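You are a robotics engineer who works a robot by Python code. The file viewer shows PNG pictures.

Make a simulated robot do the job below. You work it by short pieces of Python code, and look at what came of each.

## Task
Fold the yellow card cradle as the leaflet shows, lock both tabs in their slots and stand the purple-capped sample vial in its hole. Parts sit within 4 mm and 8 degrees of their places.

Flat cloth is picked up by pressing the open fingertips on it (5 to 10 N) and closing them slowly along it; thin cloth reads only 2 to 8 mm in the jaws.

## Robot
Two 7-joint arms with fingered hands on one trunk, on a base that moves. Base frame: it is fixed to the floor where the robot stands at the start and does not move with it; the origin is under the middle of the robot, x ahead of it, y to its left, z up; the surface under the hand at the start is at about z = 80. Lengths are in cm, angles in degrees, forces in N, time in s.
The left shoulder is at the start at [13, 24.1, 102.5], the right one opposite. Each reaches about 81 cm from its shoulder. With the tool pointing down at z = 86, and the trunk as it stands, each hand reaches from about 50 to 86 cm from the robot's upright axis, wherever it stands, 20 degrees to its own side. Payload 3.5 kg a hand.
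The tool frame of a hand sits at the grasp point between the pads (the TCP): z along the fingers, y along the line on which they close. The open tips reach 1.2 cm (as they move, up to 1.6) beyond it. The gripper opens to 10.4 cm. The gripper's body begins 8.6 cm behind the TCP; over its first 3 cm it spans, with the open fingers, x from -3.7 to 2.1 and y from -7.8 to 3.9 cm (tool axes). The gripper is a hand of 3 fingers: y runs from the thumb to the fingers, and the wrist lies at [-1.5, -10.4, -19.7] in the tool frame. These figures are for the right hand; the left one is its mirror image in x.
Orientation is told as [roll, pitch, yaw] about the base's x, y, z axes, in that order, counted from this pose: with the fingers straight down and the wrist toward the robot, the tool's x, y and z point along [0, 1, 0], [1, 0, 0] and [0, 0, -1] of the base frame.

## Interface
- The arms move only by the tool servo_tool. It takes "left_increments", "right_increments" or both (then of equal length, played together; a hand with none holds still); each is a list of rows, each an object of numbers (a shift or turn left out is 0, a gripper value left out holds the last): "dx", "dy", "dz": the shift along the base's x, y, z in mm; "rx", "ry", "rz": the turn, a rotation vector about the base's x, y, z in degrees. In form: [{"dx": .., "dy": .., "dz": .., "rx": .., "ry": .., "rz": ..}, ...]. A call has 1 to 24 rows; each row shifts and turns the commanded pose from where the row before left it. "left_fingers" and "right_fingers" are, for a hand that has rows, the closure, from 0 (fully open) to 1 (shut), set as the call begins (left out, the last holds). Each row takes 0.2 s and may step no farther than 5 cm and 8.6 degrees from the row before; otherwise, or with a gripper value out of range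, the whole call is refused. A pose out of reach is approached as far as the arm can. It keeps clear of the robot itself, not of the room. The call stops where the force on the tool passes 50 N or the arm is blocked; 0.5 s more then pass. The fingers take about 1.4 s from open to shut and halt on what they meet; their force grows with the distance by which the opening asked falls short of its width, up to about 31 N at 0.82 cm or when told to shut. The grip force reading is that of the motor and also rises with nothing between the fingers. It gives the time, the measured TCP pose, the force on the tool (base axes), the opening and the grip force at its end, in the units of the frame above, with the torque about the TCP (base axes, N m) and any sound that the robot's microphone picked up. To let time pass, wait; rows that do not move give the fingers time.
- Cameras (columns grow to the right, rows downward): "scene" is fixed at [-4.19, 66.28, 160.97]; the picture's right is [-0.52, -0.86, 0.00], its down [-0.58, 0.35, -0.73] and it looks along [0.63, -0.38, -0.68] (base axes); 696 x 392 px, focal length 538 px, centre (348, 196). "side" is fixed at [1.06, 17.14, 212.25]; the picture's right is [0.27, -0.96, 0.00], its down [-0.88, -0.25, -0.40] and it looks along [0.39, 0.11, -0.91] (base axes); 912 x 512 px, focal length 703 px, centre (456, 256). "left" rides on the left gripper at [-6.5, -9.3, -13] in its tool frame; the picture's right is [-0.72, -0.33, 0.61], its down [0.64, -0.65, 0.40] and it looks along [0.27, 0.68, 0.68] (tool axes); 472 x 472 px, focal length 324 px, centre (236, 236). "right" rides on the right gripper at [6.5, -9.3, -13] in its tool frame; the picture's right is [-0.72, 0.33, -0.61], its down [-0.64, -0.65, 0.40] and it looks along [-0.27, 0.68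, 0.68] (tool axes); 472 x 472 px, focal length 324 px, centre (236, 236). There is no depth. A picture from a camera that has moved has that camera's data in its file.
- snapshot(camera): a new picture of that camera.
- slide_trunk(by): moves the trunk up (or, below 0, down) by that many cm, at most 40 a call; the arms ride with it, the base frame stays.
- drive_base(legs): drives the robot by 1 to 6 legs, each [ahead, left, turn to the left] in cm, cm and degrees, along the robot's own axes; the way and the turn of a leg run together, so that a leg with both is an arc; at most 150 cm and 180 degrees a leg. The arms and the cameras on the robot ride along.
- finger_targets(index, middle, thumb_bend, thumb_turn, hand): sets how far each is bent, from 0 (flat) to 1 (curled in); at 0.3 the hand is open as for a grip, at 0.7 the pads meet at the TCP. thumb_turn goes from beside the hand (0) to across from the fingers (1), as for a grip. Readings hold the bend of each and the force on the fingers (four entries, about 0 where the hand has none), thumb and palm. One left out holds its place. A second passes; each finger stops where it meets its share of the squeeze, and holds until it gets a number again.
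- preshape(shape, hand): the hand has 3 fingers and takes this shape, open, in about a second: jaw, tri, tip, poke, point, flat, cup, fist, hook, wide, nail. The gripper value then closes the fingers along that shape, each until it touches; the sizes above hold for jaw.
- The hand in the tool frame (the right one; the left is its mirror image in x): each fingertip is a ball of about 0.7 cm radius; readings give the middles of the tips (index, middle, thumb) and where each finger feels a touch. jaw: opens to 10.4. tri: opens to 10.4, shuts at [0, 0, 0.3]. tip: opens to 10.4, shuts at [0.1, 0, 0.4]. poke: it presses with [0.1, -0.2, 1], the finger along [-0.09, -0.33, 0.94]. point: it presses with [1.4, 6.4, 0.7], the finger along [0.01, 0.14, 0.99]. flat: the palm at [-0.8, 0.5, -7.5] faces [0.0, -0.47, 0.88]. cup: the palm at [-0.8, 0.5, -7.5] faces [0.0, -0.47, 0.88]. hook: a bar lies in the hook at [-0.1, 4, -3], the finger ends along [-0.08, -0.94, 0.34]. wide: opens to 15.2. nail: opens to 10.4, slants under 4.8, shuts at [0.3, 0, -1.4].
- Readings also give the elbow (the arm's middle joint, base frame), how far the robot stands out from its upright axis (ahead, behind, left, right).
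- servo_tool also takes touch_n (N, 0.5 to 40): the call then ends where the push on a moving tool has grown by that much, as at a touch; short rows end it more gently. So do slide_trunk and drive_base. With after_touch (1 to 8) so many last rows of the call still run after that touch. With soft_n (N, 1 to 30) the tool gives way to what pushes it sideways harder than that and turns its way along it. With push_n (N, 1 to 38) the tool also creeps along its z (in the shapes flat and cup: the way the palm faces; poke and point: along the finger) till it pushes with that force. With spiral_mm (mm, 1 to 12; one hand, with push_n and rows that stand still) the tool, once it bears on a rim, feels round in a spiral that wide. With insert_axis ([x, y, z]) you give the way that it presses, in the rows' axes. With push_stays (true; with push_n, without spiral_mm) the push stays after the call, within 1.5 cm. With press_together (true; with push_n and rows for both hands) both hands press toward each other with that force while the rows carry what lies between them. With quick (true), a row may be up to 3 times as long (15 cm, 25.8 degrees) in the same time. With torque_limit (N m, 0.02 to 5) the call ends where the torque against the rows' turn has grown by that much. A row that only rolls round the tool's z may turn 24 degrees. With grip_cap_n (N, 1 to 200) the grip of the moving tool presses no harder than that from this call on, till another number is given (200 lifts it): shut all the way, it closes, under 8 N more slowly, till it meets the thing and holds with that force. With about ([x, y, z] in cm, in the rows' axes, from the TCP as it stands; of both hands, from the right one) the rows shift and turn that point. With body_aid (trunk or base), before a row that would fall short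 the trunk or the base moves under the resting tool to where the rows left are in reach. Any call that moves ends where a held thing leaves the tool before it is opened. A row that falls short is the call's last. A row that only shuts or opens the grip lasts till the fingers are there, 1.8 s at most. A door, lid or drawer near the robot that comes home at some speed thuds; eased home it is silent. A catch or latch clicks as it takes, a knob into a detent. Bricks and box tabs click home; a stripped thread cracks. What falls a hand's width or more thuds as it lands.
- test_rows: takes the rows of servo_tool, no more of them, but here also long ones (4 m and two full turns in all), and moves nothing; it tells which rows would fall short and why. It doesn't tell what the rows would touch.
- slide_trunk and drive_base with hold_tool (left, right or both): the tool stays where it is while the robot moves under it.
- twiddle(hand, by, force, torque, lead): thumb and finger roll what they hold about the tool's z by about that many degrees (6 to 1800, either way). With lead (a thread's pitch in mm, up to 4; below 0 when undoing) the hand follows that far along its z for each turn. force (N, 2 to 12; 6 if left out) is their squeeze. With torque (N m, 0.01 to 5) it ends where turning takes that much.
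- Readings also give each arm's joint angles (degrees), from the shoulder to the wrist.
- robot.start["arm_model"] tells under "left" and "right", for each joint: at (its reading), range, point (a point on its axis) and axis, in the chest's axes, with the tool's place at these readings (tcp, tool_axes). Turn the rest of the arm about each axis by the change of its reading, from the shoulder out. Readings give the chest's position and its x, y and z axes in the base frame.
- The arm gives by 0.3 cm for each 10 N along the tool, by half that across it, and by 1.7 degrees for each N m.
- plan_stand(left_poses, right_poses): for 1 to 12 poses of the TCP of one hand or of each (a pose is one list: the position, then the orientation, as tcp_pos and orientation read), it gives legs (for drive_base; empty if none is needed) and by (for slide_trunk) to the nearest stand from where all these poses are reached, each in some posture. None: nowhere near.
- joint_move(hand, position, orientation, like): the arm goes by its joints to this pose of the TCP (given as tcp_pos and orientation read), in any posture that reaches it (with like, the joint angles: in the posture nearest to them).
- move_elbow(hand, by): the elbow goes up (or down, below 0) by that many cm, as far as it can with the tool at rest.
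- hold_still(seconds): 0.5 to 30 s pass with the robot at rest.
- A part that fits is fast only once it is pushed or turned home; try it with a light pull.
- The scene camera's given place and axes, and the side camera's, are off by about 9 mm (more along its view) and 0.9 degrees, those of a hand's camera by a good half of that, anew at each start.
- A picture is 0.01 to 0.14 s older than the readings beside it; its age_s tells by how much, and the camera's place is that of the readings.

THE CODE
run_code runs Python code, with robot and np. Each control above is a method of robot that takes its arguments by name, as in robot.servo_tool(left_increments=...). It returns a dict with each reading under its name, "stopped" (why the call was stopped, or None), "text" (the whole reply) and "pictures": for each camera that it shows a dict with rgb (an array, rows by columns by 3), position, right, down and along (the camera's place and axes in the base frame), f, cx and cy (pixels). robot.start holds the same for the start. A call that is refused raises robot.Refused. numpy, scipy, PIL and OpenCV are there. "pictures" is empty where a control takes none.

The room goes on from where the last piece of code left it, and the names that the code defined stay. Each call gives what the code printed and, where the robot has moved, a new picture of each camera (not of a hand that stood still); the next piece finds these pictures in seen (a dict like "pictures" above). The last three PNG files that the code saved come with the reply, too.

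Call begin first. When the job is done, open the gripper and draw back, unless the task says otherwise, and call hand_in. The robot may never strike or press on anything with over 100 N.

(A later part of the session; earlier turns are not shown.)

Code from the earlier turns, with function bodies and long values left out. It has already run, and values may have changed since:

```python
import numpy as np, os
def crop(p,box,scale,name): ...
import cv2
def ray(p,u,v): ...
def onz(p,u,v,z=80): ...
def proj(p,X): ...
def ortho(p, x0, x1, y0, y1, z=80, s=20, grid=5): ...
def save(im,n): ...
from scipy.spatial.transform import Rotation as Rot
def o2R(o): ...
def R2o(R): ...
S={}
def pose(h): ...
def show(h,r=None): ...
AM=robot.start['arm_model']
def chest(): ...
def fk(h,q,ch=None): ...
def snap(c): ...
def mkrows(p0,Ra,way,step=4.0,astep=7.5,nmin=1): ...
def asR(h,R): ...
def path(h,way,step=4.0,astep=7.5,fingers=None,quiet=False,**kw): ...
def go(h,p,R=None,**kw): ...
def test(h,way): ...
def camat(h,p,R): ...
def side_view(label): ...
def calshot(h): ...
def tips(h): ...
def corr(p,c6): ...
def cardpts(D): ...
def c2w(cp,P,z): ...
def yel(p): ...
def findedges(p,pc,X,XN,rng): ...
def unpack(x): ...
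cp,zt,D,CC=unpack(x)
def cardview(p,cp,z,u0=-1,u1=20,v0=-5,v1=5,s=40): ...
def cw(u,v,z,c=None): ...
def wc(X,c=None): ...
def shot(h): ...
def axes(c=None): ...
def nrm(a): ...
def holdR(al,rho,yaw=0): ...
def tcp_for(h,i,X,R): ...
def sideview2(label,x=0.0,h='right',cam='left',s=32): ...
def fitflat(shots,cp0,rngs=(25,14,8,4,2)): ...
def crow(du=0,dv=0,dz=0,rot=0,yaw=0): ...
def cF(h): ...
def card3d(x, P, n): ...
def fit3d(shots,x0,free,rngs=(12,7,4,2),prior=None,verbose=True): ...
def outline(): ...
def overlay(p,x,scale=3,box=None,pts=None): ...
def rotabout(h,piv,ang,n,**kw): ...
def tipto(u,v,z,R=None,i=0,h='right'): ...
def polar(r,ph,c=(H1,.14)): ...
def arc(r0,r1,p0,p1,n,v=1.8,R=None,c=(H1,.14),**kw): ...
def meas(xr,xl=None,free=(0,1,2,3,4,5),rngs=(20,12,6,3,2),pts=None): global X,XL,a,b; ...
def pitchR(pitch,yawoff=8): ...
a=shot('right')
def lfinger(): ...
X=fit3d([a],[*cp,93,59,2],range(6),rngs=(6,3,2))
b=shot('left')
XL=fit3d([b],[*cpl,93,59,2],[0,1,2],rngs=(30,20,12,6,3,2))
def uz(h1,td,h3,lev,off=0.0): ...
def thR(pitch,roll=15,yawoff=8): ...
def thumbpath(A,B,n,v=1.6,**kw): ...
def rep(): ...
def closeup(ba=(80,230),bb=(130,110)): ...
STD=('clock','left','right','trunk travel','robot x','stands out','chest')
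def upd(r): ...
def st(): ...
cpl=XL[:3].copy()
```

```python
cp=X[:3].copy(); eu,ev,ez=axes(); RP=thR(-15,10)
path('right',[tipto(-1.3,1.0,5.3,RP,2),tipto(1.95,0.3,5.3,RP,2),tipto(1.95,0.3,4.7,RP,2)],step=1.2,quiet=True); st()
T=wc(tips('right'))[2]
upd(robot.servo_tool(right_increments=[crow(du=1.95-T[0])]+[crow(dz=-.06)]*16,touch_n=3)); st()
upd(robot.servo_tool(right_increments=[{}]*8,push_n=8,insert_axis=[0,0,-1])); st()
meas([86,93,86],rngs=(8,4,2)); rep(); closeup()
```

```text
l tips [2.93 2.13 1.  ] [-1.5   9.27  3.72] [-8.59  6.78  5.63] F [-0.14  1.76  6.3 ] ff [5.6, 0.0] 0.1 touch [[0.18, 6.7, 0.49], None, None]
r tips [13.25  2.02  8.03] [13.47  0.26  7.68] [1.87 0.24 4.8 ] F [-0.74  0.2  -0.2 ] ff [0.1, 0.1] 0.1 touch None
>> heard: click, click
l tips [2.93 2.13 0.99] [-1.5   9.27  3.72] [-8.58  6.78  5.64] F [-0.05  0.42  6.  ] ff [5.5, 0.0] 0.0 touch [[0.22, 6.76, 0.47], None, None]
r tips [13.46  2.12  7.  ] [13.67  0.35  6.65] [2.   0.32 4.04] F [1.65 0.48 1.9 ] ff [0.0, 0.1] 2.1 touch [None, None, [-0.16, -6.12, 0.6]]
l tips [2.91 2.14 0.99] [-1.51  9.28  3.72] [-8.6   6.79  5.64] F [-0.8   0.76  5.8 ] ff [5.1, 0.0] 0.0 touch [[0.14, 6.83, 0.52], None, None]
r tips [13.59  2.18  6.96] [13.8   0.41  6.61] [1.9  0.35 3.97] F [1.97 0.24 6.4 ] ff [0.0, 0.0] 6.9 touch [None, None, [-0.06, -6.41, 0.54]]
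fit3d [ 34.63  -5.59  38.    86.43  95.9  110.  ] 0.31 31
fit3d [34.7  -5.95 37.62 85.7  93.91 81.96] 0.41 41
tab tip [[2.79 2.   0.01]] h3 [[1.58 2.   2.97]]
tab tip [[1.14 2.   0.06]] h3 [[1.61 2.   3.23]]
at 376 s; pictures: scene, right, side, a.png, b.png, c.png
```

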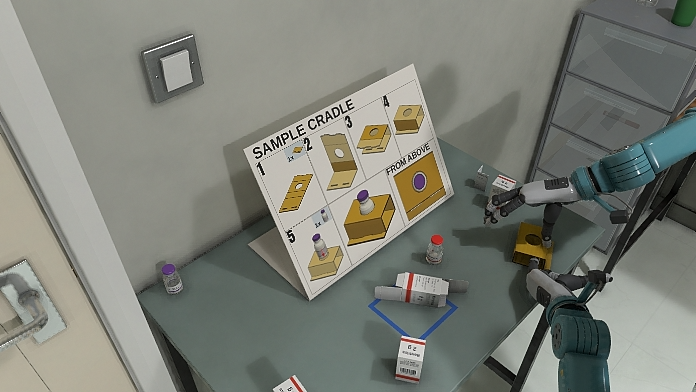

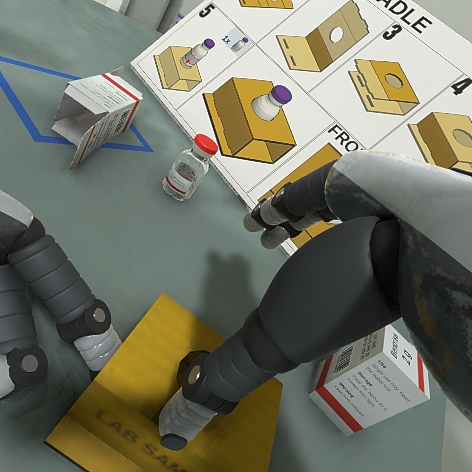

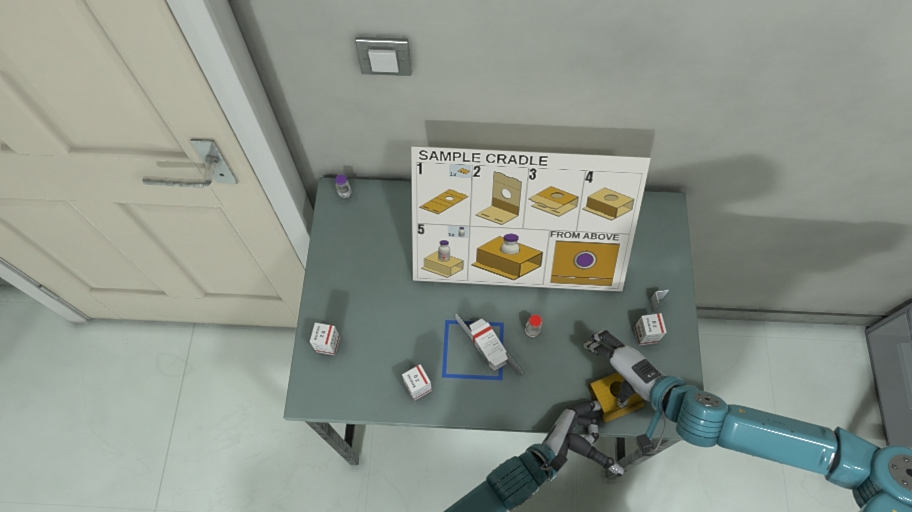

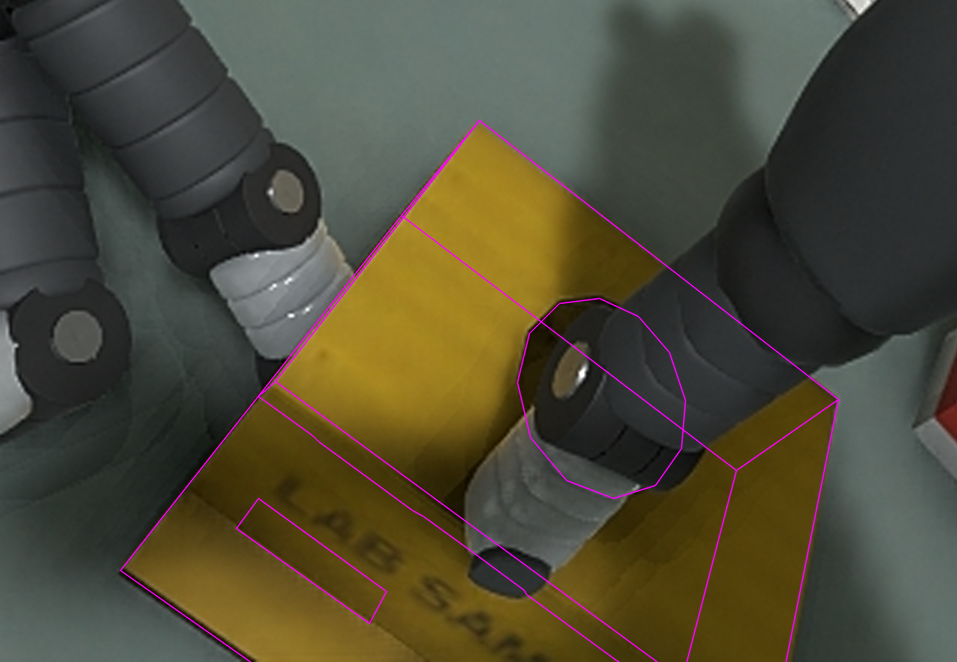

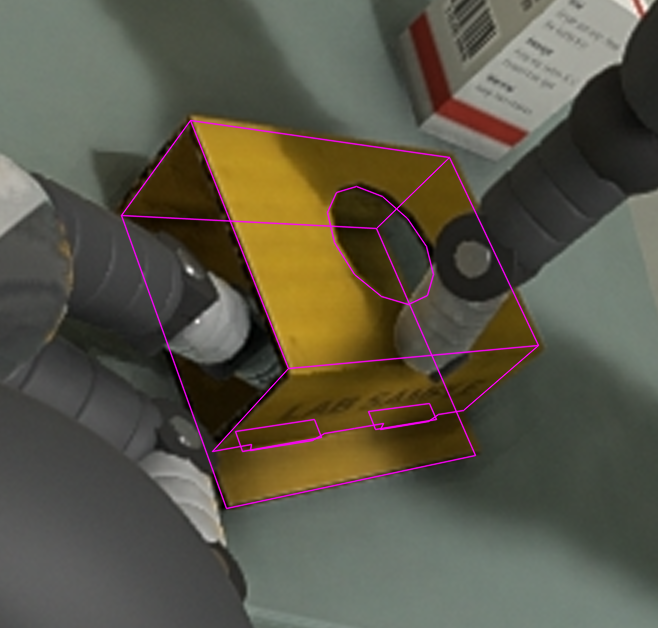

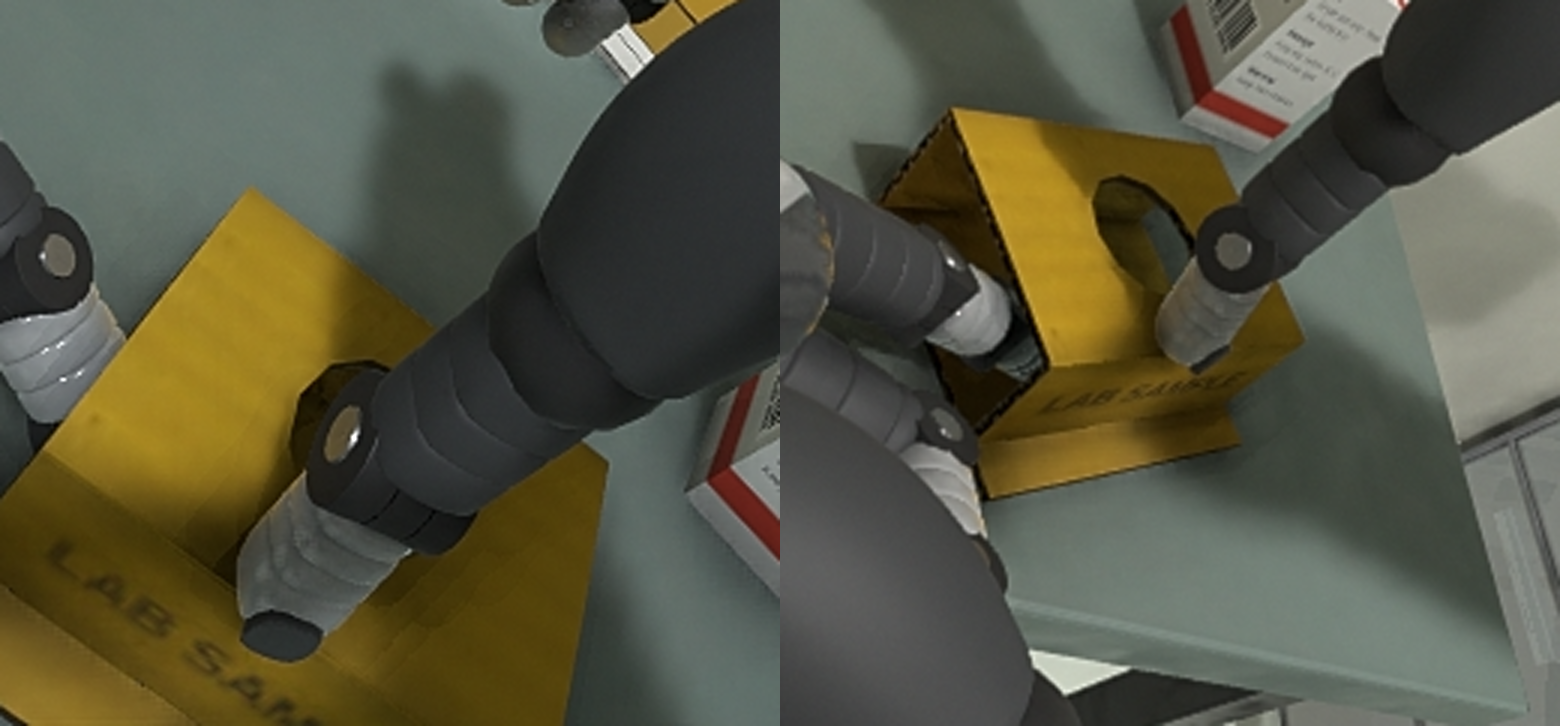

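```python
upd(robot.servo_tool(right_increments=[{}]*2+[crow(du=-.06)]*6+[{}]*2,push_n=4,insert_axis=[0,0,-1])); st()
b=shot('left'); fit3d([b],[*cpl,89,91,87],range(6),rngs=(8,4,2))
upd(robot.servo_tool(right_increments=[crow(dz=.15)]*4+[crow(dz=.8)]*2)); 
path('right',[tipto(-1,-6,8,thR(-30,0,25),2)],step=2,quiet=True); st()
meas([89,91,87],rngs=(8,4,2)); rep()
```

```text
l tips [2.92 2.14 0.99] [-1.5   9.28  3.72] [-8.59  6.79  5.64] F [-0.17  0.26  5.2 ] ff [5.3, 0.0] 0.0 touch [[0.2, 6.79, 0.53], None, None]
r tips [13.15  2.02  7.15] [13.36  0.25  6.8 ] [1.67 0.26 4.11] F [1.76 0.78 3.9 ] ff [0.0, 0.1] 4.4 touch [None, None, [-0.1, -6.23, 0.66]]
fit3d [34.67 -5.95 37.3  85.31 94.22 81.11] 0.32 43
l tips [2.99 2.04 1.11] [-1.52  9.26  3.72] [-8.61  6.76  5.62] F [0.54 0.85 6.5 ] ff [5.9, 0.1] 0.1 touch [[0.17, 6.73, 0.45], None, None]
r tips [ 7.84 -0.3  13.05] [ 8.53 -1.95 13.34] [-1.26 -5.98  7.98] F [-0.55  0.43  0.7 ] ff [0.0, 0.1] 0.0 touch None
fit3d [34.82 -5.68 37.9  87.15 94.82 84.3 ] 0.18 50
fit3d [34.64 -5.79 37.29 86.78 92.81 84.12] 0.13 54
tab tip [[ 1.33  2.   -0.19]] h3 [[1.54 2.   3.  ]]
tab tip [[1.2  2.   0.05]] h3 [[1.55 2.   3.23]]
at 381 s; pictures: scene, right, side, a.png, b.png
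```

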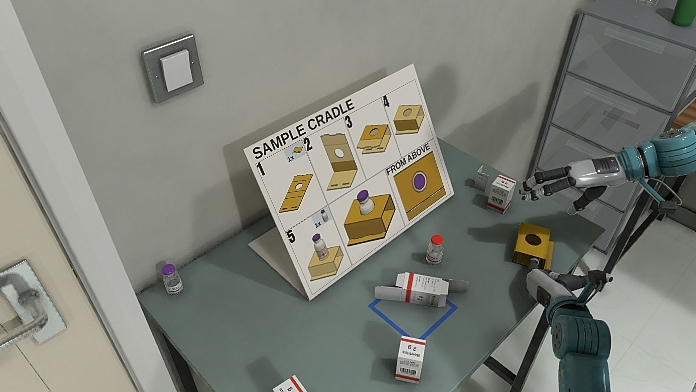

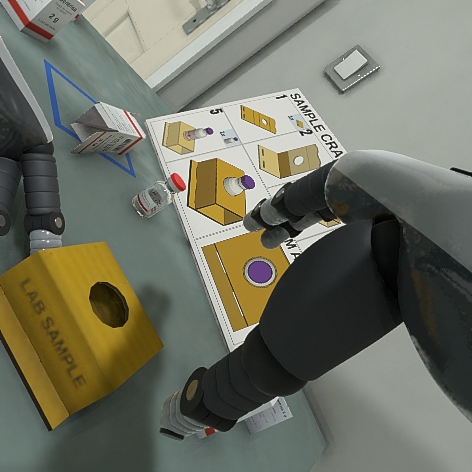

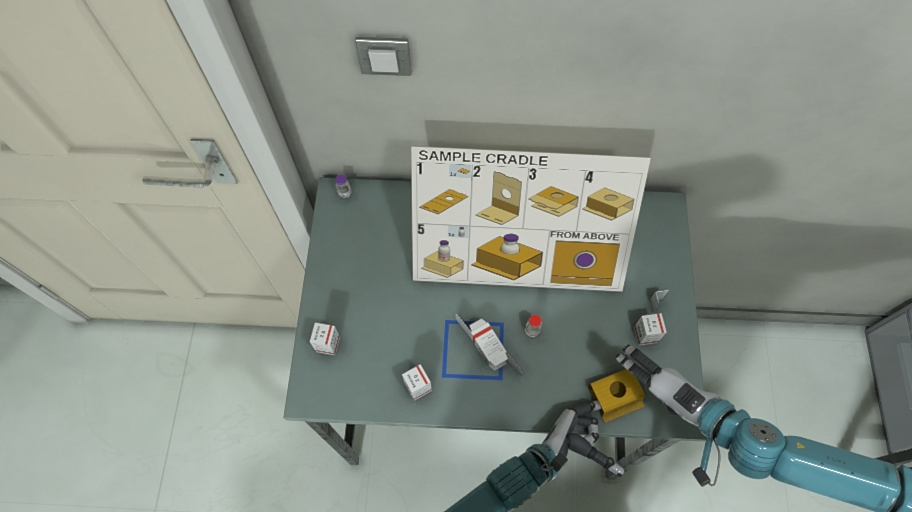

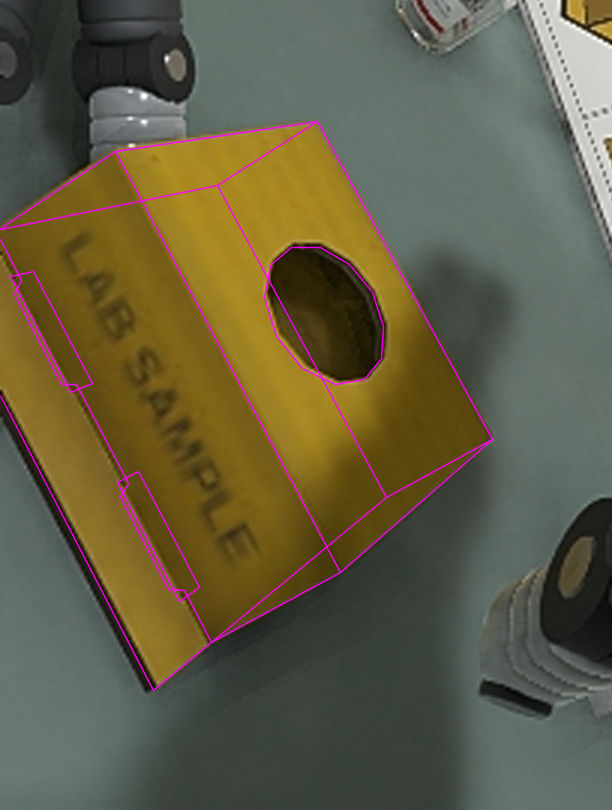

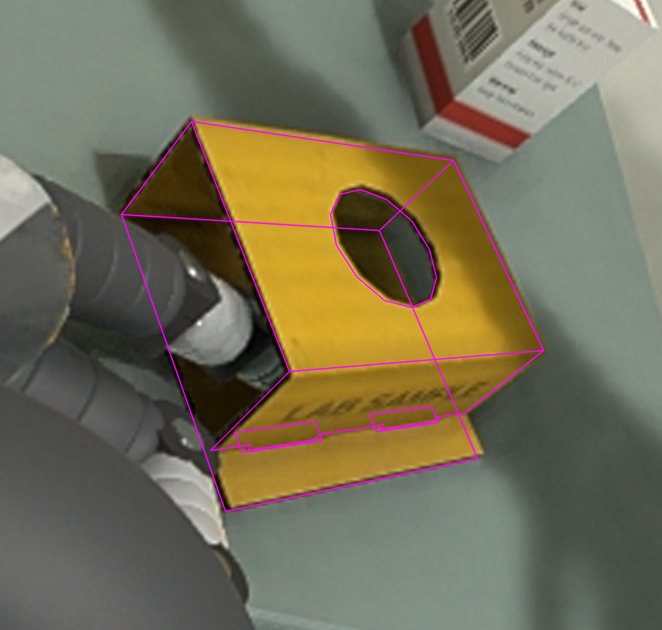

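```python
def endview(p,c,v,s=110):
    uu=-1+(np.arange(int(9.5*s))+.5)/s; zz=4.5-(np.arange(int(5.2*s))+.5)/s
    U,Z=np.meshgrid(uu,zz); Xw=c2w(c,np.stack([U,np.full_like(U,v)],-1),80+Z); uv=proj(corr(p,CC[p['hand']]),Xw)
    im=cv2.remap(np.ascontiguousarray(p['rgb']),(uv[...,0]-.5).astype(np.float32),(uv[...,1]-.5).astype(np.float32),cv2.INTER_CUBIC)
    im=np.clip(255*(im/255.)**.7,0,255).astype(np.uint8)
    f=lambda u,z:(int((u+1)*s),int((4.5-z)*s))
    cv2.polylines(im,[np.array([f(0,.14),f(6.95,.14),f(6.95,3.22),f(1.38,3.22),f(1.38,.14)])],False,(255,0,255),1)
    return im
save(endview(b,XL[:3],4.18),'a.png')
R_=thR(-35,0,55); p_=tipto(-3,-13,7,R_,2)[0]; c_=camat('right',p_,R_); print(wc(c_['position']),proj(c_,np.array([cw(0,-4.2,0),cw(7,-4.2,3.2)])),[wc(p_+R_@t) for t in S['right_fingertips']])
R_=thR(-40,0,70); p_=tipto(1,-13,6,R_,2)[0]; c_=camat('right',p_,R_); print(wc(c_['position']),proj(c_,np.array([cw(0,-4.2,0),cw(7,-4.2,3.2)])),[wc(p_+R_@t) for t in S['right_fingertips']])
for pit in(-25,-35):
  R_=o2R([0,pit,cp[2]+65]); p_=tipto(4,-14,6,R_,2)[0]; c_=camat('right',p_,R_); print(wc(c_['position']),proj(c_,np.array([cw(0,-4.2,0),cw(7,-4.2,3.2)])),[wc(p_+R_@t) for t in S['right_fingertips']]); test('right',[(p_+[0,0,5],R_),(p_,R_)])
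print(wc(np.array([[49,-5.6,80],[52.5,-4,80],[50.5,-9,80]])))
```

```text
[-16.46 -11.9   13.63] [[ 89.15 271.81]
 [182.8  285.51]] [array([ 2.22, -2.91, 10.44]), array([ 3.46, -3.98, 11.21]), array([ -3., -13.,   7.])]
[-13.02 -13.81  11.4 ] [[ 97.02 235.1 ]
 [191.18 286.44]] [array([ 3.73, -1.64,  8.07]), array([ 5.08, -2.29,  9.09]), array([  1., -13.,   6.])]
[ -5.53 -18.93  16.55] [[ 38.52 291.12]
 [166.43 294.17]] [array([ 7.96, -3.92, 10.85]), array([ 9.6 , -4.68, 10.76]), array([  4., -14.,   6.])]
every row is in reach
right fingertips at the last pose, as now bent (base frame): [[43.5, -3.7, 90.9], [45.2, -3.3, 90.8], [46.5, -14.1, 86.0]]
[ -6.25 -20.47  14.91] [[ 16.7  314.43]
 [148.9  313.92]] [array([ 7.54, -4.83, 12.66]), array([ 9.18, -5.58, 12.56]), array([  4., -14.,   6.])]
every row is in reach
right fingertips at the last pose, as now bent (base frame): [[43.7, -4.7, 92.6], [45.4, -4.3, 92.6], [46.5, -14.1, 86.0]]
[[ 11.3   -8.93   0.  ]
 [ 15.04  -9.83   0.  ]
 [ 10.38 -12.53   0.  ]]
at 384 s; pictures: scene, side, a.png
```

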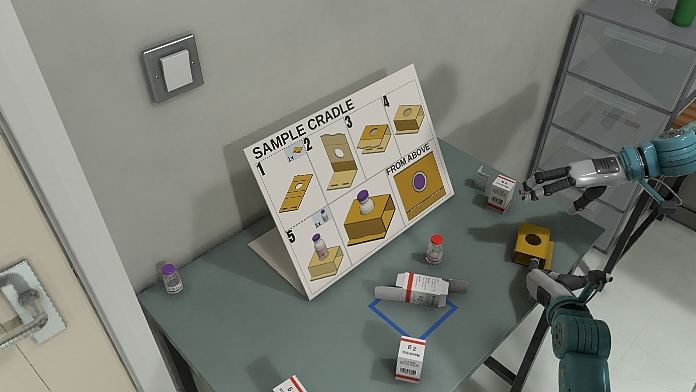

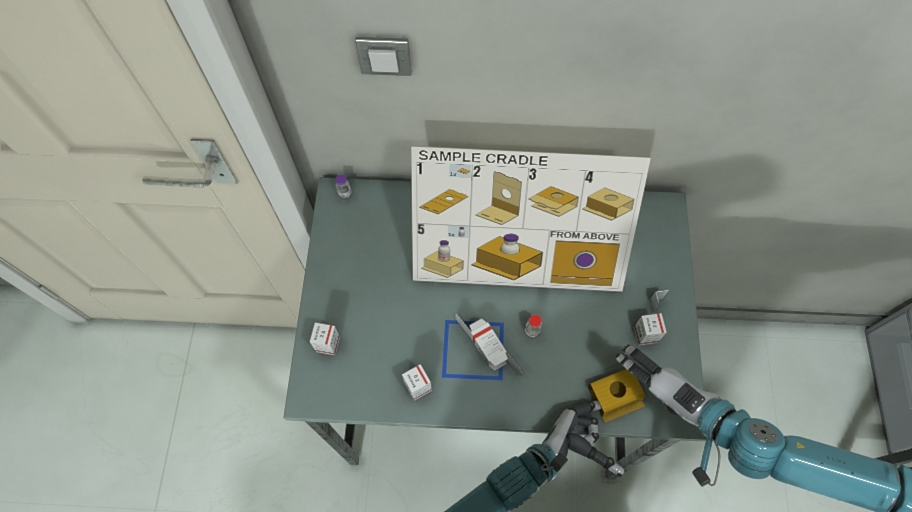

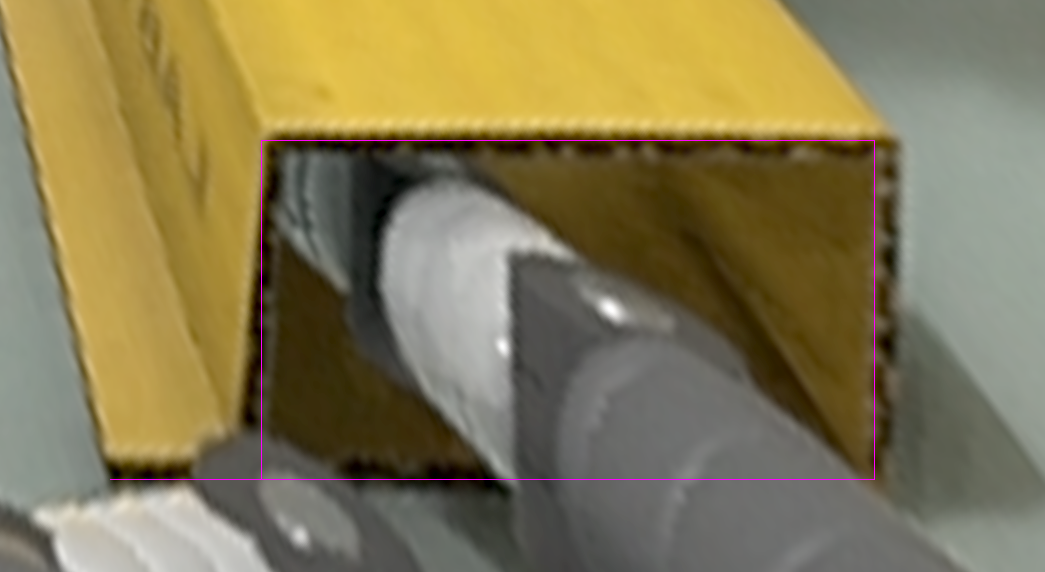

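```python
cp=np.array([34.7,-5.62,37.8]); cpl=XL[:3].copy(); eu,ev,ez=axes(); RP=thR(0,12,3)
path('right',[tipto(9.2,1.5,11,RP,0),tipto(9.2,1.8,2.7,RP,0)],step=2,astep=5,quiet=True); st()
upd(robot.servo_tool(left_increments=[{}]*5,push_n=8,push_stays=True,insert_axis=[0,0,-1]))
upd(robot.servo_tool(right_increments=[crow(du=-.1)]*20,touch_n=2.5)); st()
b=shot('left'); XL=fit3d([b],[*cpl,89,91,86],range(6),rngs=(8,4,2)); save(endview(b,XL[:3],4.18),'a.png')
```

```text
l tips [2.94 2.17 1.11] [-1.61  9.37  3.72] [-8.69  6.83  5.62] F [ 0.36 -0.03  4.9 ] ff [5.5, 0.1] 0.0 touch [[0.16, 6.73, 0.54], None, None]
r tips [9.24 1.83 2.81] [9.28 0.07 2.35] [-2.57  0.64  2.65] F [-0.69  0.41 -0.6 ] ff [0.1, 0.0] 0.0 touch None
>> stopped in row 18 (right hand): the force on the tool changed by as much as was asked; the commanded pose now lies on the row's line, as far along as the tool got
l tips [2.54 2.19 0.97] [-1.66  9.39  3.58] [-8.75  6.87  5.48] F [-0.21  1.68  7.2 ] ff [7.2, 0.0] 0.1 touch [[0.16, 6.61, 0.59], None, None]
r tips [7.62 1.55 2.87] [ 8.   -0.07  2.41] [-3.85  0.52  2.64] F [ 3.24 -0.23  1.4 ] ff [4.2, 0.1] 0.0 touch [[0.55, 4.99, -0.11], None, None]
fit3d [34.41 -5.95 37.56 87.4  92.48 84.97] 0.32 49
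at 394 s; pictures: scene, right, side, a.png
```

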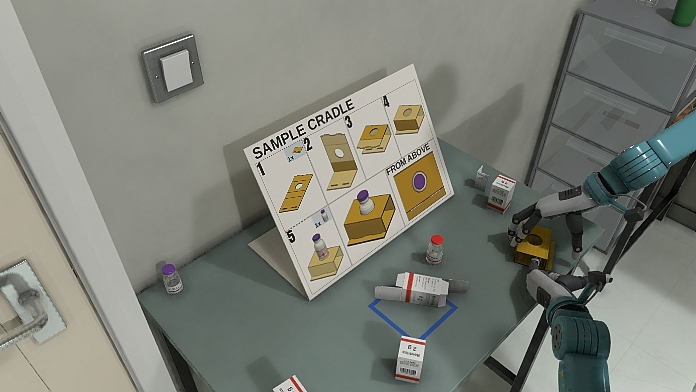

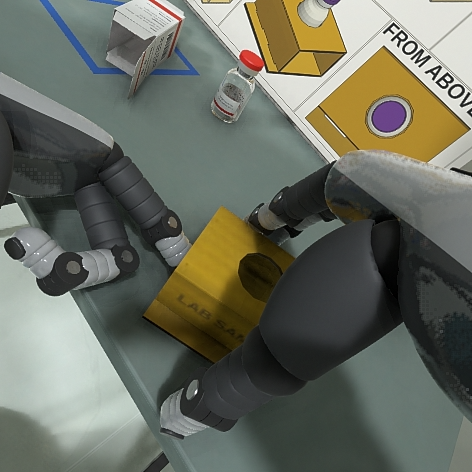

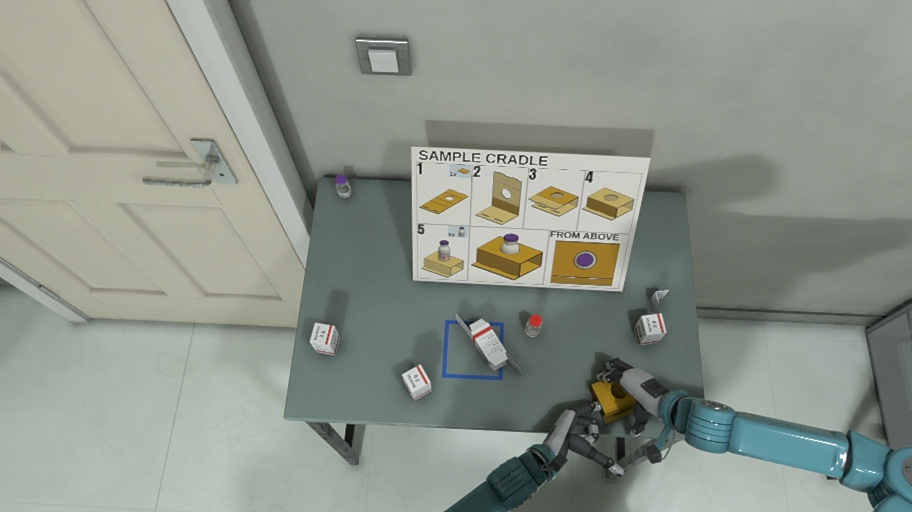

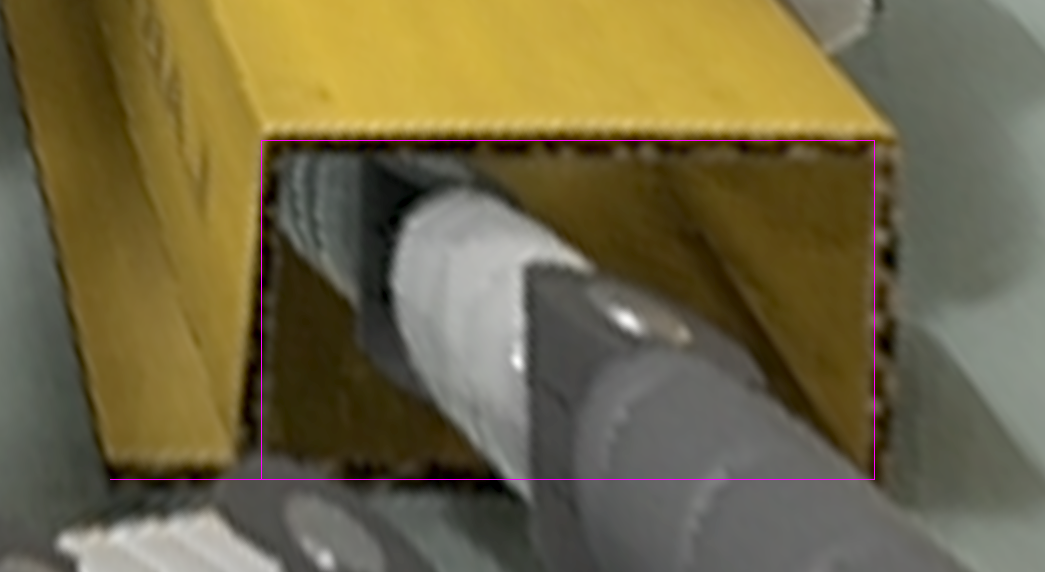

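```python
upd(robot.servo_tool(right_increments=[crow(du=.3)]*4+[crow(dz=1)]*6)); 
upd(robot.servo_tool(left_increments=[crow(dz=.14,du=.03)]*4+[{}]*2)); st()
upd(robot.servo_tool(left_increments=[crow(dv=.3,dz=.14)]*4+[crow(dv=.5,dz=.19)]*7,touch_n=3)); st()
upd(robot.servo_tool(left_increments=[crow(dv=.6,dz=1.0,du=-.3)]*6)); st()
cp=np.array([34.45,-5.65,37.8]); cpl=XL[:3].copy()
meas([88,92,85],free=(0,1,2),rngs=(14,8,4,2))
```

```text
l tips [2.64 2.05 1.14] [-1.7   9.27  3.84] [-8.77  6.75  5.79] F [-1.07 -0.56  2.9 ] ff [3.0, 0.0] 0.1 touch [[0.29, 6.56, 0.59], None, None]
r tips [8.62 1.63 8.73] [9.   0.   8.26] [-2.86  0.57  8.56] F [-0.19  0.4  -0.7 ] ff [0.1, 0.0] 0.0 touch None
l tips [2.99 6.98 2.43] [-1.48 14.1   5.51] [-8.53 11.55  7.48] F [ 0.32 -0.25 -0.1 ] ff [0.0, 0.1] 0.1 touch None
r tips [8.64 1.61 8.71] [ 9.01 -0.01  8.24] [-2.84  0.56  8.54] F [0.69 0.73 0.1 ] ff [0.0, 0.0] 0.0 touch None
l tips [ 1.22 10.43  8.24] [-3.24 17.55 11.32] [-10.29  15.01  13.29] F [-0.75 -0.31 -0.8 ] ff [0.0, 0.0] 0.0 touch None
r tips [8.64 1.61 8.7 ] [ 9.01 -0.01  8.23] [-2.84  0.56  8.53] F [ 0.31 -0.75  0.2 ] ff [0.0, 0.1] 0.0 touch None
fit3d [34.06 -4.65 37.95 88.   92.   85.  ] 0.26 46
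fit3d [34.02 -5.1  36.85 88.   92.   85.  ] 0.34 54
at 406 s; pictures: scene, right, left, side, a.png, b.png
```

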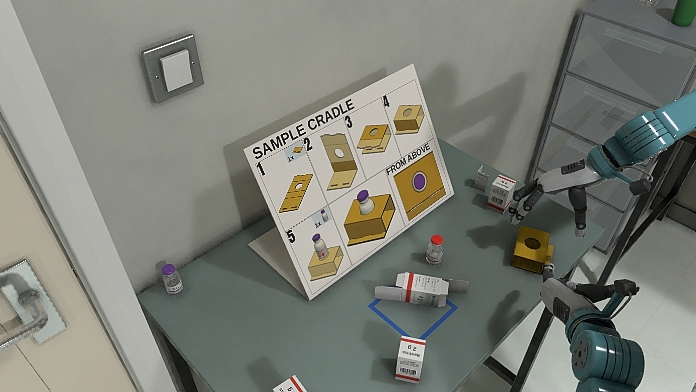

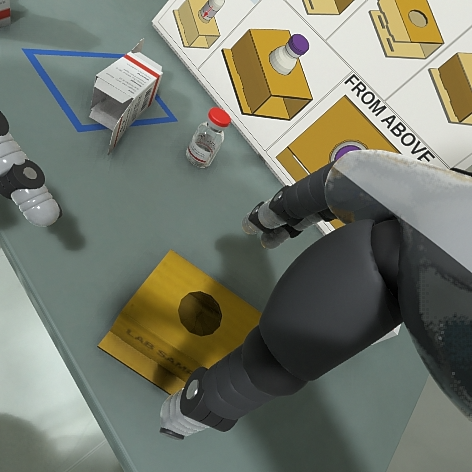

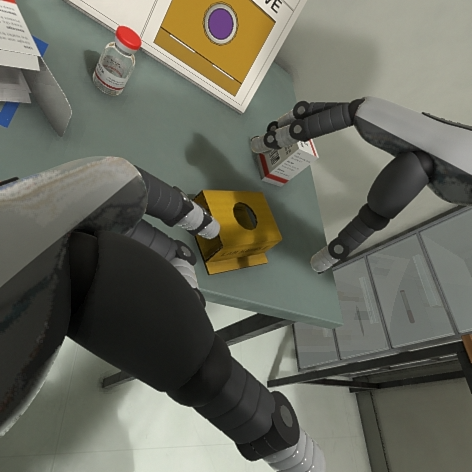

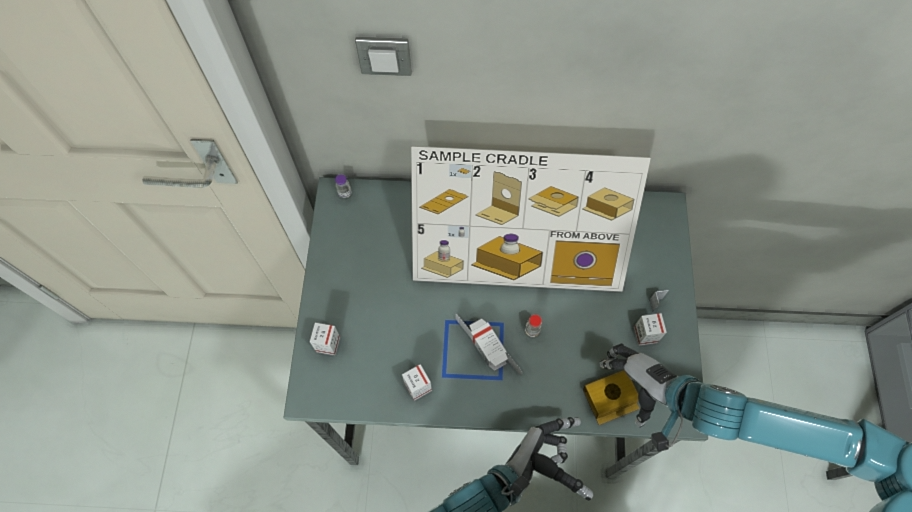

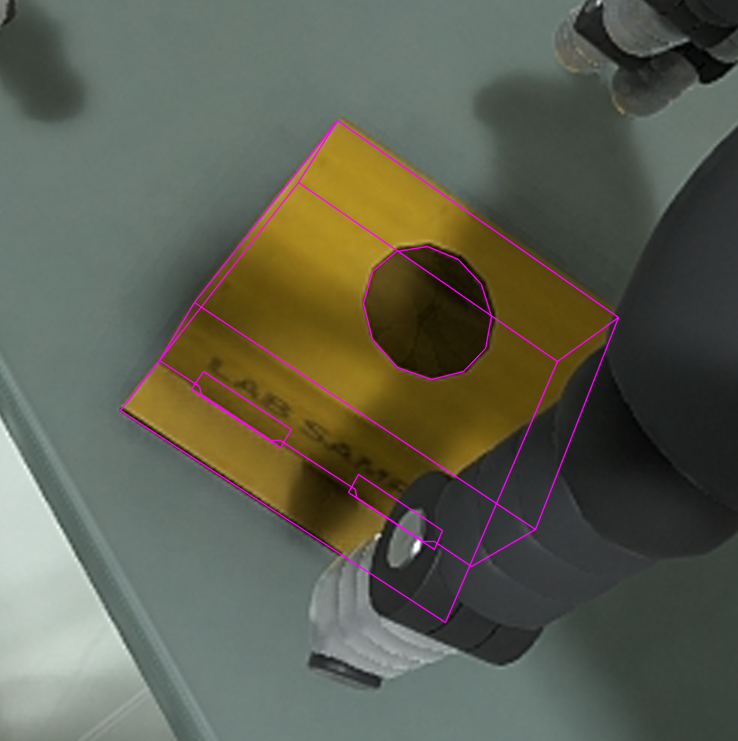

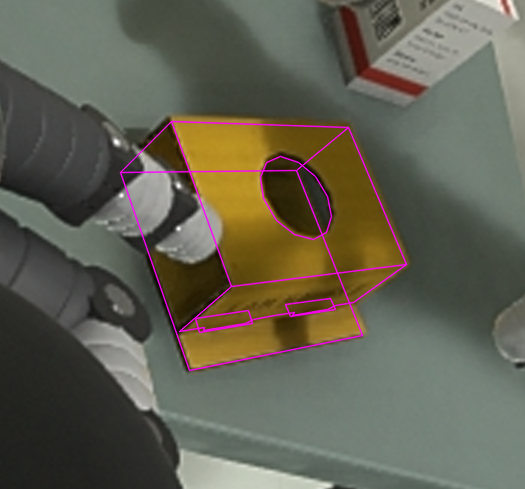

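```python
import inspect
sc=snap('scene'); sd=snap('side'); a=shot('right'); b=shot('left')
crop(sc,(0,0,696,392),2,'sc.png'); crop(sd,(0,0,912,512),1.6,'sd.png')
save(np.hstack([cv2.resize(a['rgb'],None,fx=1.6,fy=1.6),cv2.resize(b['rgb'],None,fx=1.6,fy=1.6)]),'ab.png')
```

```text
at 408 s; pictures: sc.png, sd.png, ab.png
```

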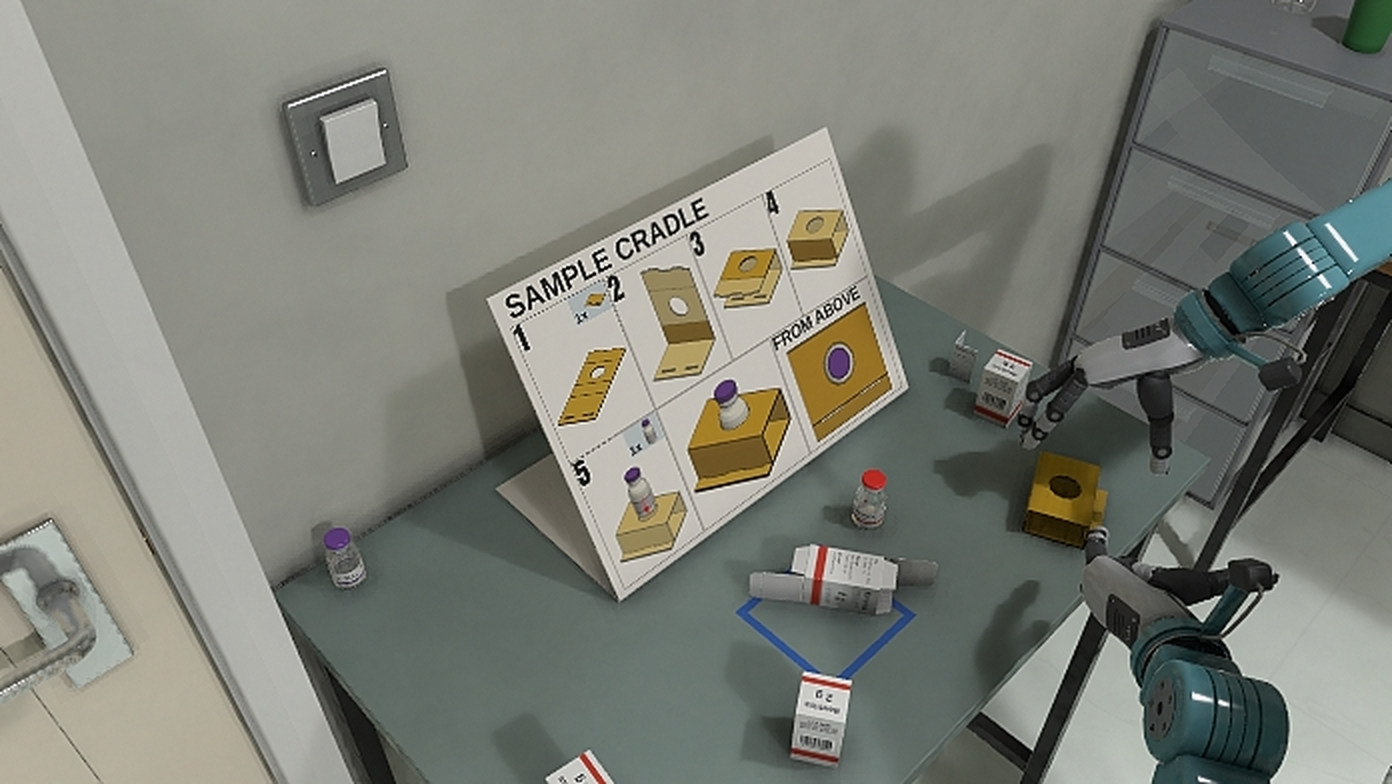

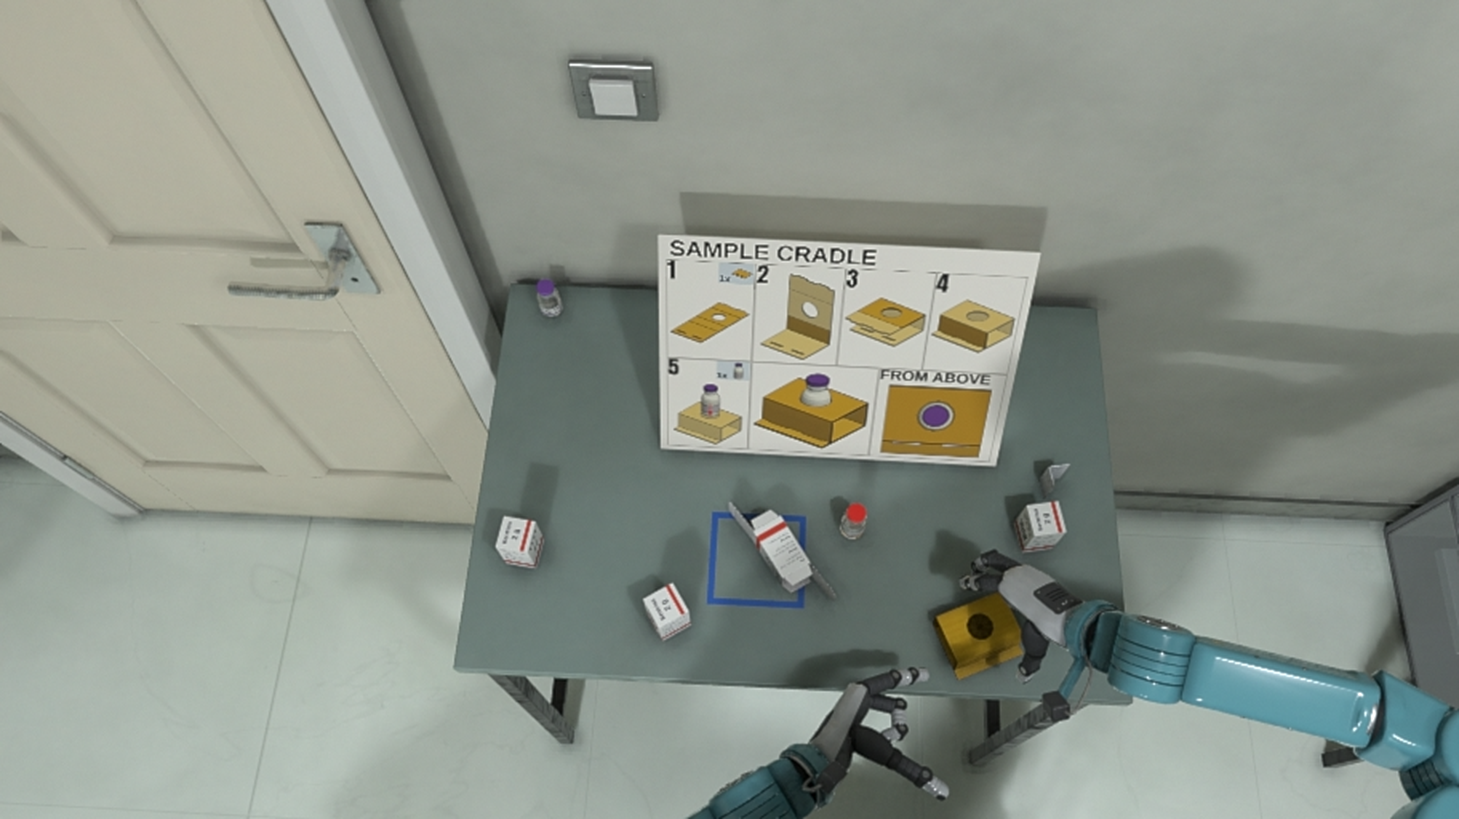

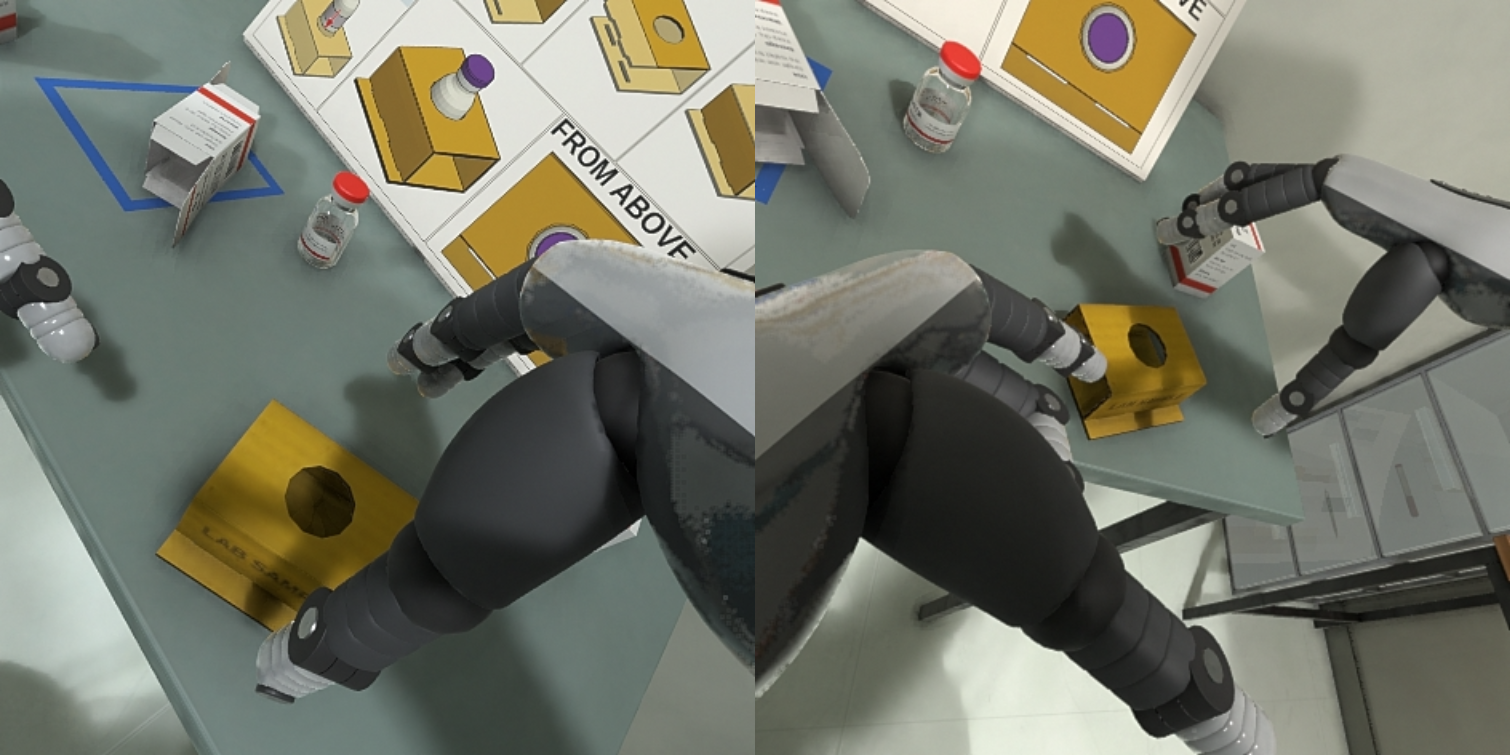

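```python
cp=X[:3].copy(); eu,ev,ez=axes()
X=fit3d([a],[*cp,88,92,85],(0,1,2),rngs=(8,4,2)); cp=X[:3].copy(); eu,ev,ez=axes()
save(overlay(a,X),'a.png')
p,R=pose('left')
go('left',p+[0,6,10],R)
for n in ('left','right'): print([round(v) for v in np.ravel(AM[n]['range'])])
Rg=thR(0,6,0)
cp_goal=np.array([34.43,1.72,13.4])
Rg2=Rot.from_euler('z',cp_goal[2]-cp[2],degrees=True).as_matrix()@Rg
test('right',[(cw(4.17,0,8),Rg),(cw(4.17,0,2.7),Rg),(cw(4.17,0,3.2,cp_goal),Rg2),(cw(4.17,0,10,cp_goal),Rg2)])
```

```text
fit3d [34.06 -4.65 37.98 88.   92.   85.  ] 0.25 45
left pos [23.78, 1.69, 90.51] ori [-74.1, 21.1, 18.3] F [0.3, 0.3, -1.4] M [0.01, 0.01, 0.02] w 11.93 ff [0.1, 0.0, 0.1, 0.0, 0.0, 0.1] q [12.5, 39.0, -36.1, 144.0, 27.2, -50.3, 106.4] elb [-9.52, 35.44, 88.06] stopped None
[-66, 170, -23, 147, -147, 147, 2, 144, -164, 164, -115, 115, -172, 172]
[-66, 170, -23, 147, -147, 147, 2, 144, -164, 164, -115, 115, -172, 172]
every row is in reach
right fingertips at the last pose, as now bent (base frame): [[43.9, 4.6, 89.7], [44.5, 3.0, 89.4], [32.7, 1.3, 89.9]]
at 411 s; pictures: scene, side, a.png
```

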